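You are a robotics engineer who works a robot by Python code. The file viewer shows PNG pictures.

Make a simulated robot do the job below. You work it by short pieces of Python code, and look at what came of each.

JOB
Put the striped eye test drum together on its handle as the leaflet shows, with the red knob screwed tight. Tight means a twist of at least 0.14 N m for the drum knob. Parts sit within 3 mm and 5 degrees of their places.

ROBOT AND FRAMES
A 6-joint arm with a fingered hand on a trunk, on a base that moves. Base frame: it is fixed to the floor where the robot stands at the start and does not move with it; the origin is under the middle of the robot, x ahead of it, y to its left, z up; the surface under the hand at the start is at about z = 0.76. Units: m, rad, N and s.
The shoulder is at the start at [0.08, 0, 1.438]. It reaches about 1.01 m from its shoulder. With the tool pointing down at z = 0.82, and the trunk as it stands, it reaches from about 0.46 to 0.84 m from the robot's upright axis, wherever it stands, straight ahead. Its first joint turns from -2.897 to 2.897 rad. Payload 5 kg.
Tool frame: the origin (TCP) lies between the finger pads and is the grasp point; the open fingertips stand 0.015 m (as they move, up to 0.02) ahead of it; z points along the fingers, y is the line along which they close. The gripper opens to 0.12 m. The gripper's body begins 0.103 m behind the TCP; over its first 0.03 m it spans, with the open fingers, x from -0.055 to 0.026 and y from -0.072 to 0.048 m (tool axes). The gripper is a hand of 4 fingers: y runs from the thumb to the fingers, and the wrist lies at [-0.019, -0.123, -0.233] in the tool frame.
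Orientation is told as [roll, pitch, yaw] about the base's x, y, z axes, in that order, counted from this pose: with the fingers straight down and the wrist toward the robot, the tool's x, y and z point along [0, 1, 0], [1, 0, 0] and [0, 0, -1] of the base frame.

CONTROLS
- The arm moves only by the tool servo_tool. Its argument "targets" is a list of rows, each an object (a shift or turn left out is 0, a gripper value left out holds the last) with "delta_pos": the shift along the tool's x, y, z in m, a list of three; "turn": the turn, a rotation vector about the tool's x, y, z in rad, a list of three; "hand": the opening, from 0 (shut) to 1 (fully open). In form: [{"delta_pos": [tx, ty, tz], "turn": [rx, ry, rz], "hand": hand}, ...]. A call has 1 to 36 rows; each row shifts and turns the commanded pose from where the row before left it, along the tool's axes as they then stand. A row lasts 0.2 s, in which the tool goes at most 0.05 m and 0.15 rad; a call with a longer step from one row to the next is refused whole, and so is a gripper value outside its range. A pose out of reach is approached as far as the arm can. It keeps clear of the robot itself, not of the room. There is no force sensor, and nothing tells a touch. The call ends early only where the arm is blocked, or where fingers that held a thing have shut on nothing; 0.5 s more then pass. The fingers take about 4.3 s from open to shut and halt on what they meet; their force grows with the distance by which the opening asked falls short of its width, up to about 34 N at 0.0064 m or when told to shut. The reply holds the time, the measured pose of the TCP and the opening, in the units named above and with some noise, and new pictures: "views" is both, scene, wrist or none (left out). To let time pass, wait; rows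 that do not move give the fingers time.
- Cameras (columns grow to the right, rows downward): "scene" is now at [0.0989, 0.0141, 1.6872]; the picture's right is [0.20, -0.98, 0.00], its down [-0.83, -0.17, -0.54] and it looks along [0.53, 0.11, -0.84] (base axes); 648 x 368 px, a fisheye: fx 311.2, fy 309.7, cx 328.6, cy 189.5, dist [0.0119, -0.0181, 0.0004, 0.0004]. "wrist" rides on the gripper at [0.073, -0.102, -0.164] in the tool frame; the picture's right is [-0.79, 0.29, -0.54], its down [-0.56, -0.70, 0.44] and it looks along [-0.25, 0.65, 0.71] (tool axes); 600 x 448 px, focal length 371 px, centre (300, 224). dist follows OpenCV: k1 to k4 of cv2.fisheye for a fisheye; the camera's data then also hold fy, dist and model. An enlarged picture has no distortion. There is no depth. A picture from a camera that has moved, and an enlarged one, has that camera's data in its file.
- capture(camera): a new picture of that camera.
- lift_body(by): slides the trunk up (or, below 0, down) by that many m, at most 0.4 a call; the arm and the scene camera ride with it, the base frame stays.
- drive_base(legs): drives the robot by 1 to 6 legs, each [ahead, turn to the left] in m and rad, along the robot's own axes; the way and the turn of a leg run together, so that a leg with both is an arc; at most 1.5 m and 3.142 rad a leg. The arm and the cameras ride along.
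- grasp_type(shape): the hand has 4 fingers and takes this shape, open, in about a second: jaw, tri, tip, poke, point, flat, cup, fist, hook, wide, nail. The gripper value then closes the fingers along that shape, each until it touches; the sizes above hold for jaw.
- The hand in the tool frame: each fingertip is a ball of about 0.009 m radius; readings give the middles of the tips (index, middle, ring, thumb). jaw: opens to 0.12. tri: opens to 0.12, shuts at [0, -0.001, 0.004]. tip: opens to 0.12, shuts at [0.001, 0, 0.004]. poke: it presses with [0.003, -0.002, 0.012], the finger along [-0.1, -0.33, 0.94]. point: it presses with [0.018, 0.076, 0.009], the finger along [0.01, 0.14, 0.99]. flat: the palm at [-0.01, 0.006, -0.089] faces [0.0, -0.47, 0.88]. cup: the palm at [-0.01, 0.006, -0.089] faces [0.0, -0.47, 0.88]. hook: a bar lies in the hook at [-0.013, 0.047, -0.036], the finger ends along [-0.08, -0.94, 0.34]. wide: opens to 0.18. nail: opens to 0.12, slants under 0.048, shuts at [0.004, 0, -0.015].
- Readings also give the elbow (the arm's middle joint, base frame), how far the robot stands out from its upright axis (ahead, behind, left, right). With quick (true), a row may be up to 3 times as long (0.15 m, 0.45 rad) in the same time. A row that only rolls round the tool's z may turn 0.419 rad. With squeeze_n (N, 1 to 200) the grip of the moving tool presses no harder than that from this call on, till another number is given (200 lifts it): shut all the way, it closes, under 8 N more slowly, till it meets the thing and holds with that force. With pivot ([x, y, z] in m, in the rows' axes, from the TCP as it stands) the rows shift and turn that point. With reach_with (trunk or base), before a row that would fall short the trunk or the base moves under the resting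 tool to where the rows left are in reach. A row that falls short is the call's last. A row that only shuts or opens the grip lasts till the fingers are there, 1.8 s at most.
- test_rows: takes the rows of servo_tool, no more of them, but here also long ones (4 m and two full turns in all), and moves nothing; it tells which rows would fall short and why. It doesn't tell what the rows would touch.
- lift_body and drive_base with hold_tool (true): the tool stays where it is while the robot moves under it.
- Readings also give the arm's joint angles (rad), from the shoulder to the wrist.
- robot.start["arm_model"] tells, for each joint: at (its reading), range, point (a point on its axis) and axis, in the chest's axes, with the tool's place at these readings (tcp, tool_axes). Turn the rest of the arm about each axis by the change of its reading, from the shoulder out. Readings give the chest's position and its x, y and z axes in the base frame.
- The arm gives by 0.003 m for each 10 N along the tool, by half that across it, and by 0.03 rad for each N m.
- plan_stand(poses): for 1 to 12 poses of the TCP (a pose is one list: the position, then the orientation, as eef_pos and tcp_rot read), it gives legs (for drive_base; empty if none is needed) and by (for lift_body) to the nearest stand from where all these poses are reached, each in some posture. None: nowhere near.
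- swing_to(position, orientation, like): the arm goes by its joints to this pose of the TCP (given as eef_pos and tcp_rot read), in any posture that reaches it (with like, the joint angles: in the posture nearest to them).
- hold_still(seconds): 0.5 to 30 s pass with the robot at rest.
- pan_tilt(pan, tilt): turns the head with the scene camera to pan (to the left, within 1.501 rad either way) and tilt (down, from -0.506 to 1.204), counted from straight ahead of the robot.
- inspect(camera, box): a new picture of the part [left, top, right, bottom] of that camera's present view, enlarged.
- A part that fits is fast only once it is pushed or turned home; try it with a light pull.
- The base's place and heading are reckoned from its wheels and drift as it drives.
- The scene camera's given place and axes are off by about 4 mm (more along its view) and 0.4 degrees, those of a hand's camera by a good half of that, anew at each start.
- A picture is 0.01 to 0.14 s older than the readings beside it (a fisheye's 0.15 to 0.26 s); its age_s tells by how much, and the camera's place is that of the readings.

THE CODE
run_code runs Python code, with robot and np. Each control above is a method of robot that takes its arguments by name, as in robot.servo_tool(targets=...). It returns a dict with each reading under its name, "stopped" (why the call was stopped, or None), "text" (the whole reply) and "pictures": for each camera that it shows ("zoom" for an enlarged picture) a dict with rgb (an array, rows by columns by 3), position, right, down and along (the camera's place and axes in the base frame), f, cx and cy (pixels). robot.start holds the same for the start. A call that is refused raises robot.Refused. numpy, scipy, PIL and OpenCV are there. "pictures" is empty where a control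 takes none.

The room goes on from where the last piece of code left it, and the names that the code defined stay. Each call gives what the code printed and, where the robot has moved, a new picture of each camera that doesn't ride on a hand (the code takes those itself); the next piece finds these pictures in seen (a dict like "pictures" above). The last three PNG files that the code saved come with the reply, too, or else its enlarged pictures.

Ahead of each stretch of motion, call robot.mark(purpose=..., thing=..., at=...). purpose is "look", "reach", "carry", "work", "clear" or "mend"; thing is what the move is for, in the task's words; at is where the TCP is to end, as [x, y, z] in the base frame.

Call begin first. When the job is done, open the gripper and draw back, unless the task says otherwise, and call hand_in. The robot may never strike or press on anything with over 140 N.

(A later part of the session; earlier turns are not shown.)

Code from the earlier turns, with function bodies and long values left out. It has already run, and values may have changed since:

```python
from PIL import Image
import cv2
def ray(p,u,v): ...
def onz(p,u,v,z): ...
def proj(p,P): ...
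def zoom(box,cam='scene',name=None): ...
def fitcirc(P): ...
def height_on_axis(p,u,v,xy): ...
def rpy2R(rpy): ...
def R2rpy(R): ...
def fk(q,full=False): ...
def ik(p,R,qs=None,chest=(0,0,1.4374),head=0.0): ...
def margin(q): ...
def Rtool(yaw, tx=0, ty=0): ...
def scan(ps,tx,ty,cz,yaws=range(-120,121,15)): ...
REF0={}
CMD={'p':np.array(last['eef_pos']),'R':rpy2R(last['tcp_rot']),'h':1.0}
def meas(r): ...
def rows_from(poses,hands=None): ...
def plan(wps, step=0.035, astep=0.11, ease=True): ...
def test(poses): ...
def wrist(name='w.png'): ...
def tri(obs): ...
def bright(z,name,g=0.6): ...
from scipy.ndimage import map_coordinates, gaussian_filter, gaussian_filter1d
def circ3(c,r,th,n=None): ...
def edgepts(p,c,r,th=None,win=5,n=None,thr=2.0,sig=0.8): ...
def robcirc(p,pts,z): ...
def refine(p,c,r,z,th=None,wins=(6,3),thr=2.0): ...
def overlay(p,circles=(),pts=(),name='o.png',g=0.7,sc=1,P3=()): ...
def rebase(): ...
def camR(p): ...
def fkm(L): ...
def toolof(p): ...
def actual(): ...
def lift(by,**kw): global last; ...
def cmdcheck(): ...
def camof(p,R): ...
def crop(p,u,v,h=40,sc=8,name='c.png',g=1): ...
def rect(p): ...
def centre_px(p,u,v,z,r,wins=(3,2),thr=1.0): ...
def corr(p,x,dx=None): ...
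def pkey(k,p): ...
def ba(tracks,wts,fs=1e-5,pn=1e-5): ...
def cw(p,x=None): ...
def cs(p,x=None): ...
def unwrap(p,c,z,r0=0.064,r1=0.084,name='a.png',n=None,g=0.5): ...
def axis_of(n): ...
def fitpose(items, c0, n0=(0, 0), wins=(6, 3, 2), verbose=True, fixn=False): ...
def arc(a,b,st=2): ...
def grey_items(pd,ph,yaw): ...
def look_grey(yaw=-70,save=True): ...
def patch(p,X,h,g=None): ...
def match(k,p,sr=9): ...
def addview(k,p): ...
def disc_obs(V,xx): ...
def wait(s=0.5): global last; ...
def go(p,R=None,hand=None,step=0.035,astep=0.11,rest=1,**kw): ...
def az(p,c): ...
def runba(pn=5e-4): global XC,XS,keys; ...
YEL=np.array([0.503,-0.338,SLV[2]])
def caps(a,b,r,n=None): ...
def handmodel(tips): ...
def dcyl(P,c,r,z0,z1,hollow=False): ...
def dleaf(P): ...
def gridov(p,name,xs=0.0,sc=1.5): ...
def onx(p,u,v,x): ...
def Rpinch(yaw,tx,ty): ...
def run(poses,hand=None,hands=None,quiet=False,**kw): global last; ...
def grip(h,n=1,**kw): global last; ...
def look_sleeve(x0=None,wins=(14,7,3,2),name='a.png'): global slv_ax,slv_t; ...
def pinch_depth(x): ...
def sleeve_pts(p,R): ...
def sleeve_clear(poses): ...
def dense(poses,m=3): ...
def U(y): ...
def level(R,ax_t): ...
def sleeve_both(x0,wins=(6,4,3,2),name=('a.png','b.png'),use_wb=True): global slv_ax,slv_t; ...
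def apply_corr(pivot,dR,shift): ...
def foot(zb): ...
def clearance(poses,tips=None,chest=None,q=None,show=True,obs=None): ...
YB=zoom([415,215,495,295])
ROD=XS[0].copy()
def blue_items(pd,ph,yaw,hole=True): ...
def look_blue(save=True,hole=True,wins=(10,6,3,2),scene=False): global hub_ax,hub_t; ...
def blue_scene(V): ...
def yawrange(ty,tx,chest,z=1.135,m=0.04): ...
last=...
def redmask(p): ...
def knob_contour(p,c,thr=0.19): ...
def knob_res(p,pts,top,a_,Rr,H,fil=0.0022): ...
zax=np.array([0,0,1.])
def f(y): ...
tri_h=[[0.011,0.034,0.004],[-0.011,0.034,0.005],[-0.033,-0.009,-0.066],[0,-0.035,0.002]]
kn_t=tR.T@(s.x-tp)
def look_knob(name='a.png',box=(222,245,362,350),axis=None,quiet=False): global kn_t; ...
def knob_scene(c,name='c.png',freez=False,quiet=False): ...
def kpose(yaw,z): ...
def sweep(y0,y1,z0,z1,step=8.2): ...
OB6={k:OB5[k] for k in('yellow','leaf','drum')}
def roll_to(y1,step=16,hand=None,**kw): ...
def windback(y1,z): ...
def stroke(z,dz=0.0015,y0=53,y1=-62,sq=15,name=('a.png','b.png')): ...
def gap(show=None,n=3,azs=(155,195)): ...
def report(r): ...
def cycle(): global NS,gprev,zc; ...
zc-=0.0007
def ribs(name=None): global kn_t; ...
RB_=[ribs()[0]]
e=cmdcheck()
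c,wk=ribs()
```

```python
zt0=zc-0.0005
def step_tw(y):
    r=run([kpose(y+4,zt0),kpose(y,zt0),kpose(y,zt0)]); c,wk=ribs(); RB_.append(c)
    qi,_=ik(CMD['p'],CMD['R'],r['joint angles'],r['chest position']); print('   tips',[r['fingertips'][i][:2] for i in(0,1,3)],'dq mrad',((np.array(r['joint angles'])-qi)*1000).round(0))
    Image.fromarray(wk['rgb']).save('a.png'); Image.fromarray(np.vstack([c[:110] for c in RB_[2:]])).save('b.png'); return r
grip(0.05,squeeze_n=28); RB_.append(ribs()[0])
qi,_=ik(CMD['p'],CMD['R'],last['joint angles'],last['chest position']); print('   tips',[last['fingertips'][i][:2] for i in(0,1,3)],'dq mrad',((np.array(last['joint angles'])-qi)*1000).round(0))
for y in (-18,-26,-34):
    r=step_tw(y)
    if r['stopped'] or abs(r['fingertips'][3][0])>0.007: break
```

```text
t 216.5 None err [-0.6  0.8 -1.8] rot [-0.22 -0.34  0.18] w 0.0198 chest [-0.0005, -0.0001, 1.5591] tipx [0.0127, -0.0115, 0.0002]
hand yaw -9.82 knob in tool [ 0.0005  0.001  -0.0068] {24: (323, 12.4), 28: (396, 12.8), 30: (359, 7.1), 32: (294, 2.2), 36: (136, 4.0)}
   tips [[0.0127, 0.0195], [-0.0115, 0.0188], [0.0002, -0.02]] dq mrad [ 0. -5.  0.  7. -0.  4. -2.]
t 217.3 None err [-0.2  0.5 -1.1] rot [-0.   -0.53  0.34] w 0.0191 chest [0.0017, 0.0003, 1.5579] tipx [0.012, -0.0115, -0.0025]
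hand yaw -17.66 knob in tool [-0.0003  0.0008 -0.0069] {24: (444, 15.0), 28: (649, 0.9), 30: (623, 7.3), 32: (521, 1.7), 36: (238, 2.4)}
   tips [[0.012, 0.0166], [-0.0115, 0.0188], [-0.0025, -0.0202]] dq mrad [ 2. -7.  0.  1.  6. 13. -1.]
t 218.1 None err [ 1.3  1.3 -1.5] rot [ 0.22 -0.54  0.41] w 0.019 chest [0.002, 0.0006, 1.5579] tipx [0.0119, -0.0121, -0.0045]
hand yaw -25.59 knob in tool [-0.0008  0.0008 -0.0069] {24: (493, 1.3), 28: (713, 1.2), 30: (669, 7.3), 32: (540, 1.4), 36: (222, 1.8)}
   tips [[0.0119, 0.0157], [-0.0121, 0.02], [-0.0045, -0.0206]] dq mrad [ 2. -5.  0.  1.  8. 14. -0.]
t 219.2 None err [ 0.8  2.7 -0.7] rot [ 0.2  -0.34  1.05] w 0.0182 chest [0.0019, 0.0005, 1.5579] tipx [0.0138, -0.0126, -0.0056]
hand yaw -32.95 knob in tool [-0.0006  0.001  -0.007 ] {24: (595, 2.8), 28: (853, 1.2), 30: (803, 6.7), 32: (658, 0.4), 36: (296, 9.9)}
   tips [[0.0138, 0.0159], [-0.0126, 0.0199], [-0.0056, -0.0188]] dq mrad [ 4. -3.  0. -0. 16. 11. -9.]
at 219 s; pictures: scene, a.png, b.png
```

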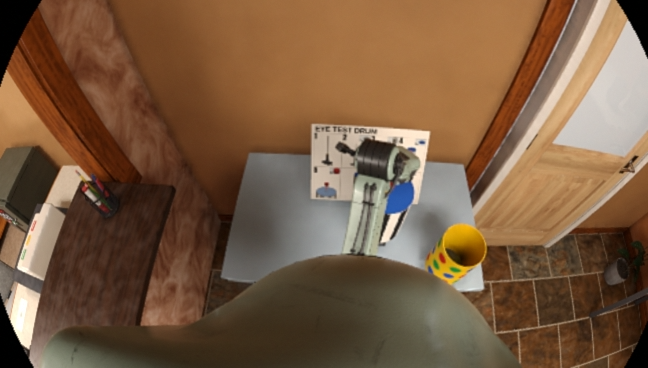

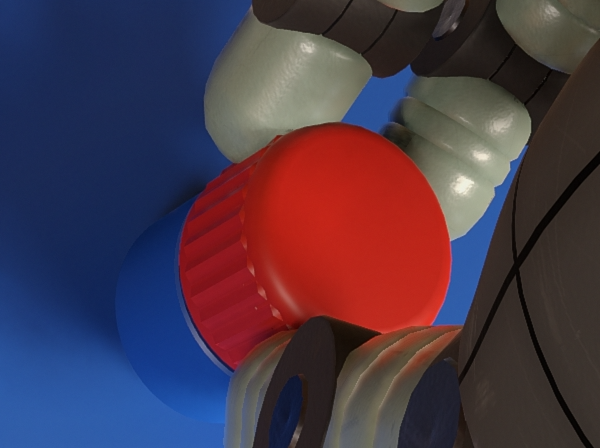

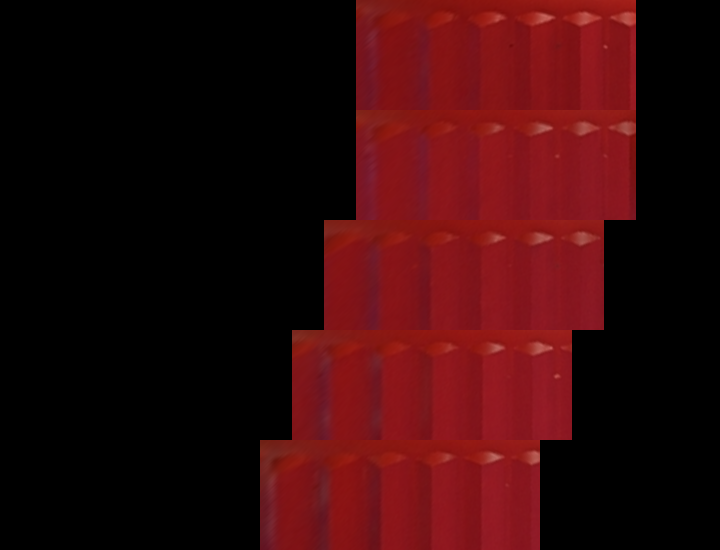

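```python
p0=CMD['p'].copy(); R=CMD['R']; pend=np.array([0.575,0.22,1.19])
ps=plan([(p0+[0,0,0.042],R),(p0+[0,0.08,0.06],Rpinch(-22,0,0)),(pend,Rpinch(0,0,0))])
t=test(ps); OB6['knob']=lambda P:dcyl(P,ROD,0.0155,1.09,1.134)
b,*_=clearance(dense(ps),tri_h,obs=OB6)
if 'every row is in reach' in t['text']:
    robot.mark(purpose='clear',thing='red knob',at=[float(x) for x in pend])
    grip(0.42)
    r=run(ps+[ps[-1]],hand=1.0); print(r['gripper_width'],r['eef_pos'])
    F1=zoom([335,155,431,251]); overlay(cs(F1),[(np.r_[ROD[:2],1.096],0.075),(np.r_[ROD[:2],0.892],0.075)],name='a.png',sc=1.4)
    gap(show='b.png')
    F2=zoom([415,215,495,295]); Image.fromarray(np.hstack([YB['rgb'],F2['rgb']])).save('c.png')
    s=cs(F1); print('drum',fitpose([(s,0,0.075,arc(-90,90,1)),(s,-0.204,0.075,arc(100,250,1))],np.r_[ROD[:2],1.096],wins=(3,2)))
    print('yellow now',refine(cs(F2),YEL[:2],0.075,YEL[2],th=arc(-120,40,2),wins=(10,5,3))[:2],'at start',refine(cs(REF0['yel']),YEL[:2],0.075,YEL[2],th=arc(-120,40,2),wins=(10,5,3))[:2])
```

```text
every row is in reach
fingertips at the last pose, as now bent (base frame): [[0.59, 0.233, 1.186], [0.594, 0.207, 1.185], [0.569, 0.187, 1.268], [0.555, 0.214, 1.188]]
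margin 0.11 ikerr 0.0 {'yellow': (0.242, 'middle', 0), 'leaf': (0.263, 'middle', 35), 'drum': (0.02, 'middle', 0), 'knob': (0.009, 'thumb', 1)}
t 221.5 None err [-1.3 -0.   0.2] rot [ 0.1  -0.12  0.2 ] w 0.0502 chest [0.0002, 0.0005, 1.5583] tipx [0.0109, -0.0113, -0.0009]
t 224.4 None err [ 0.2 -1.  -1.8] rot [-0.29 -0.28  0.01] w 0.1162 chest [0.0003, 0.0006, 1.5583] tipx [0.0112, -0.0106, -0.0008]
0.1162 [0.5757, 0.2194, 1.1884]
  gap mm 1.53  hub edge z 1.1136  top-hub mm 21.80
c [ 0.5713 -0.0575  1.0953] tilt deg [-0.12 -0.11] res mm [(180, np.float64(-0.02), np.float64(0.037)), (149, np.float64(0.003), np.float64(0.128))]
drum [ 0.5713 -0.0575  1.0953 -0.0021 -0.0018]
yellow now (array([ 0.5022, -0.3353]), np.float64(0.07489855125429554)) at start (array([ 0.502, -0.335]), np.float64(0.07493082533401299))
at 224 s; pictures: scene, a.png, b.png, c.png
```

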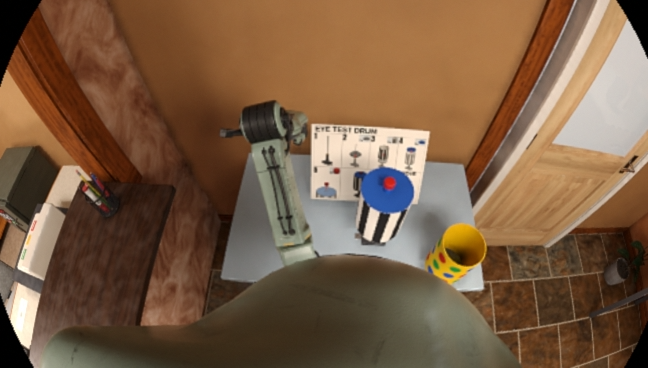

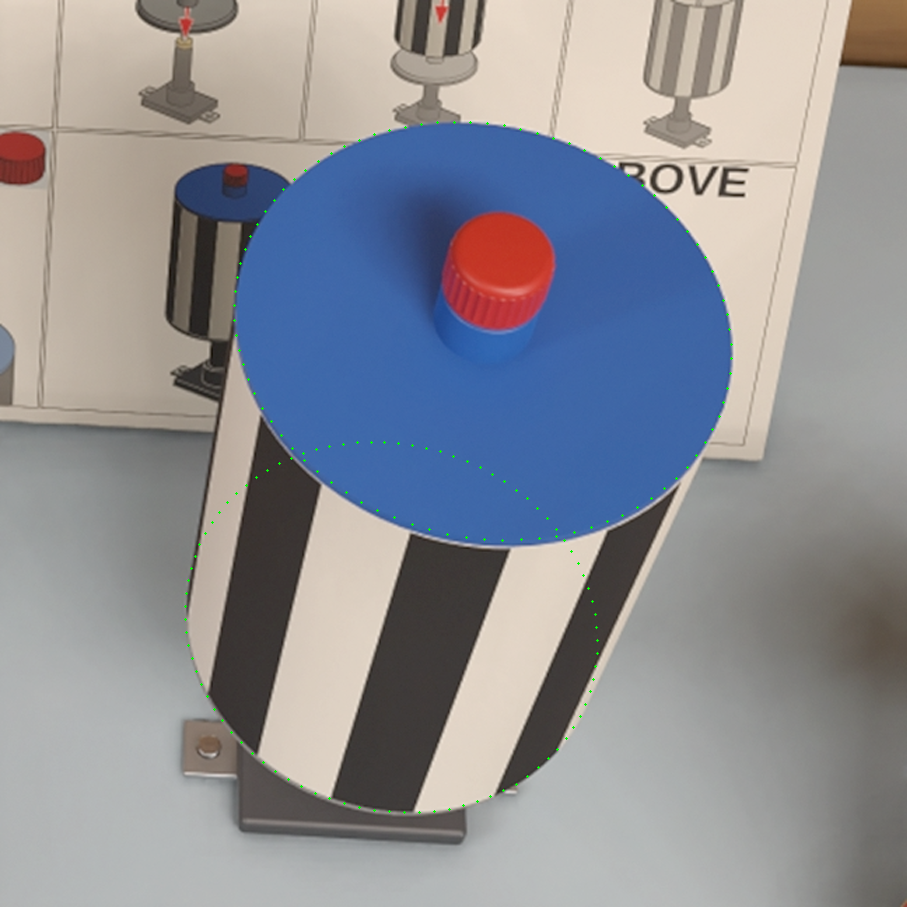

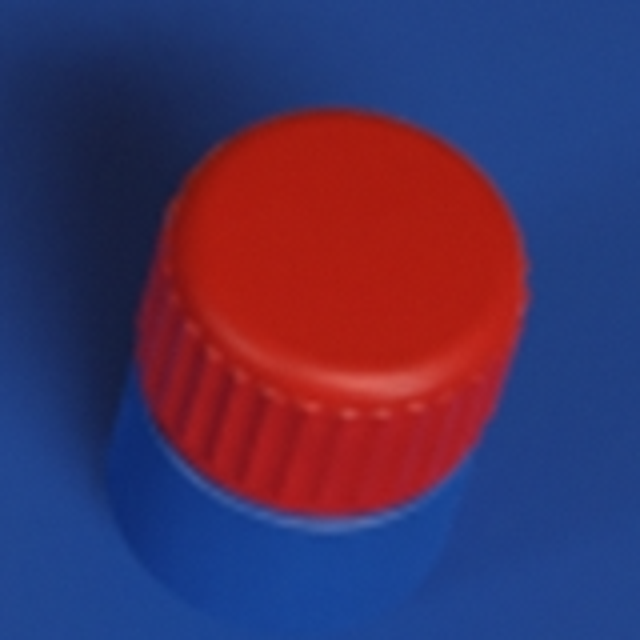

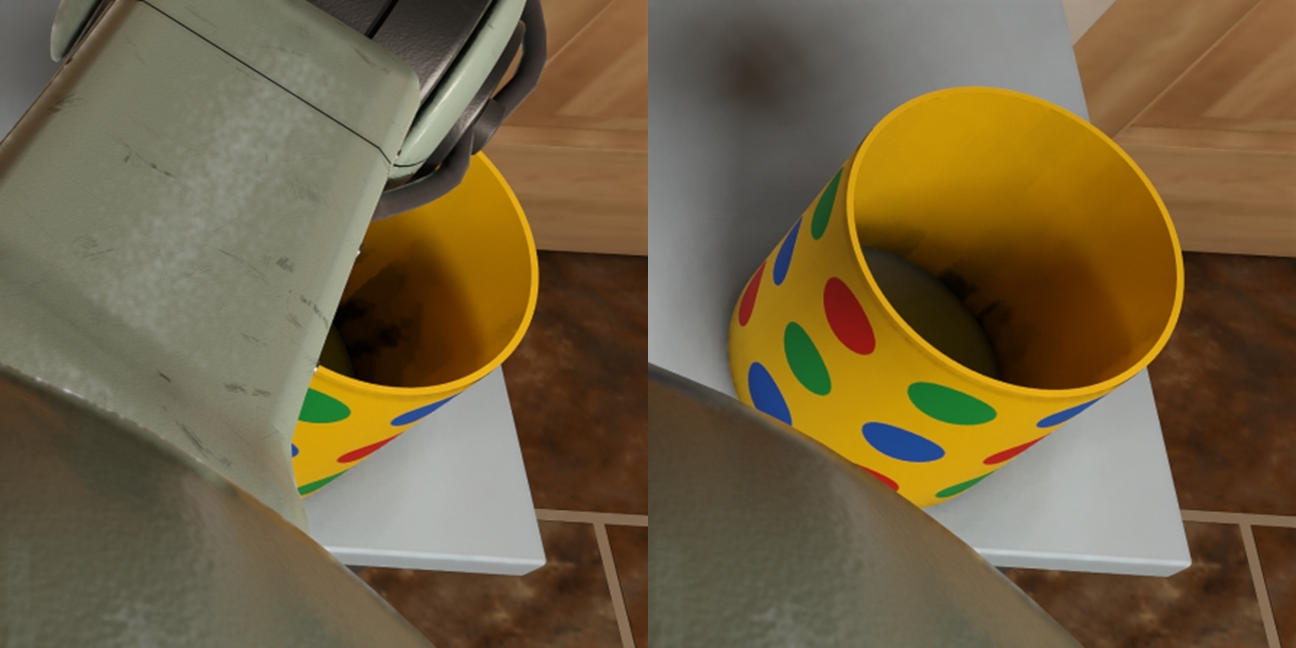

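Request:
hand_in()

```text
Handed in.
```

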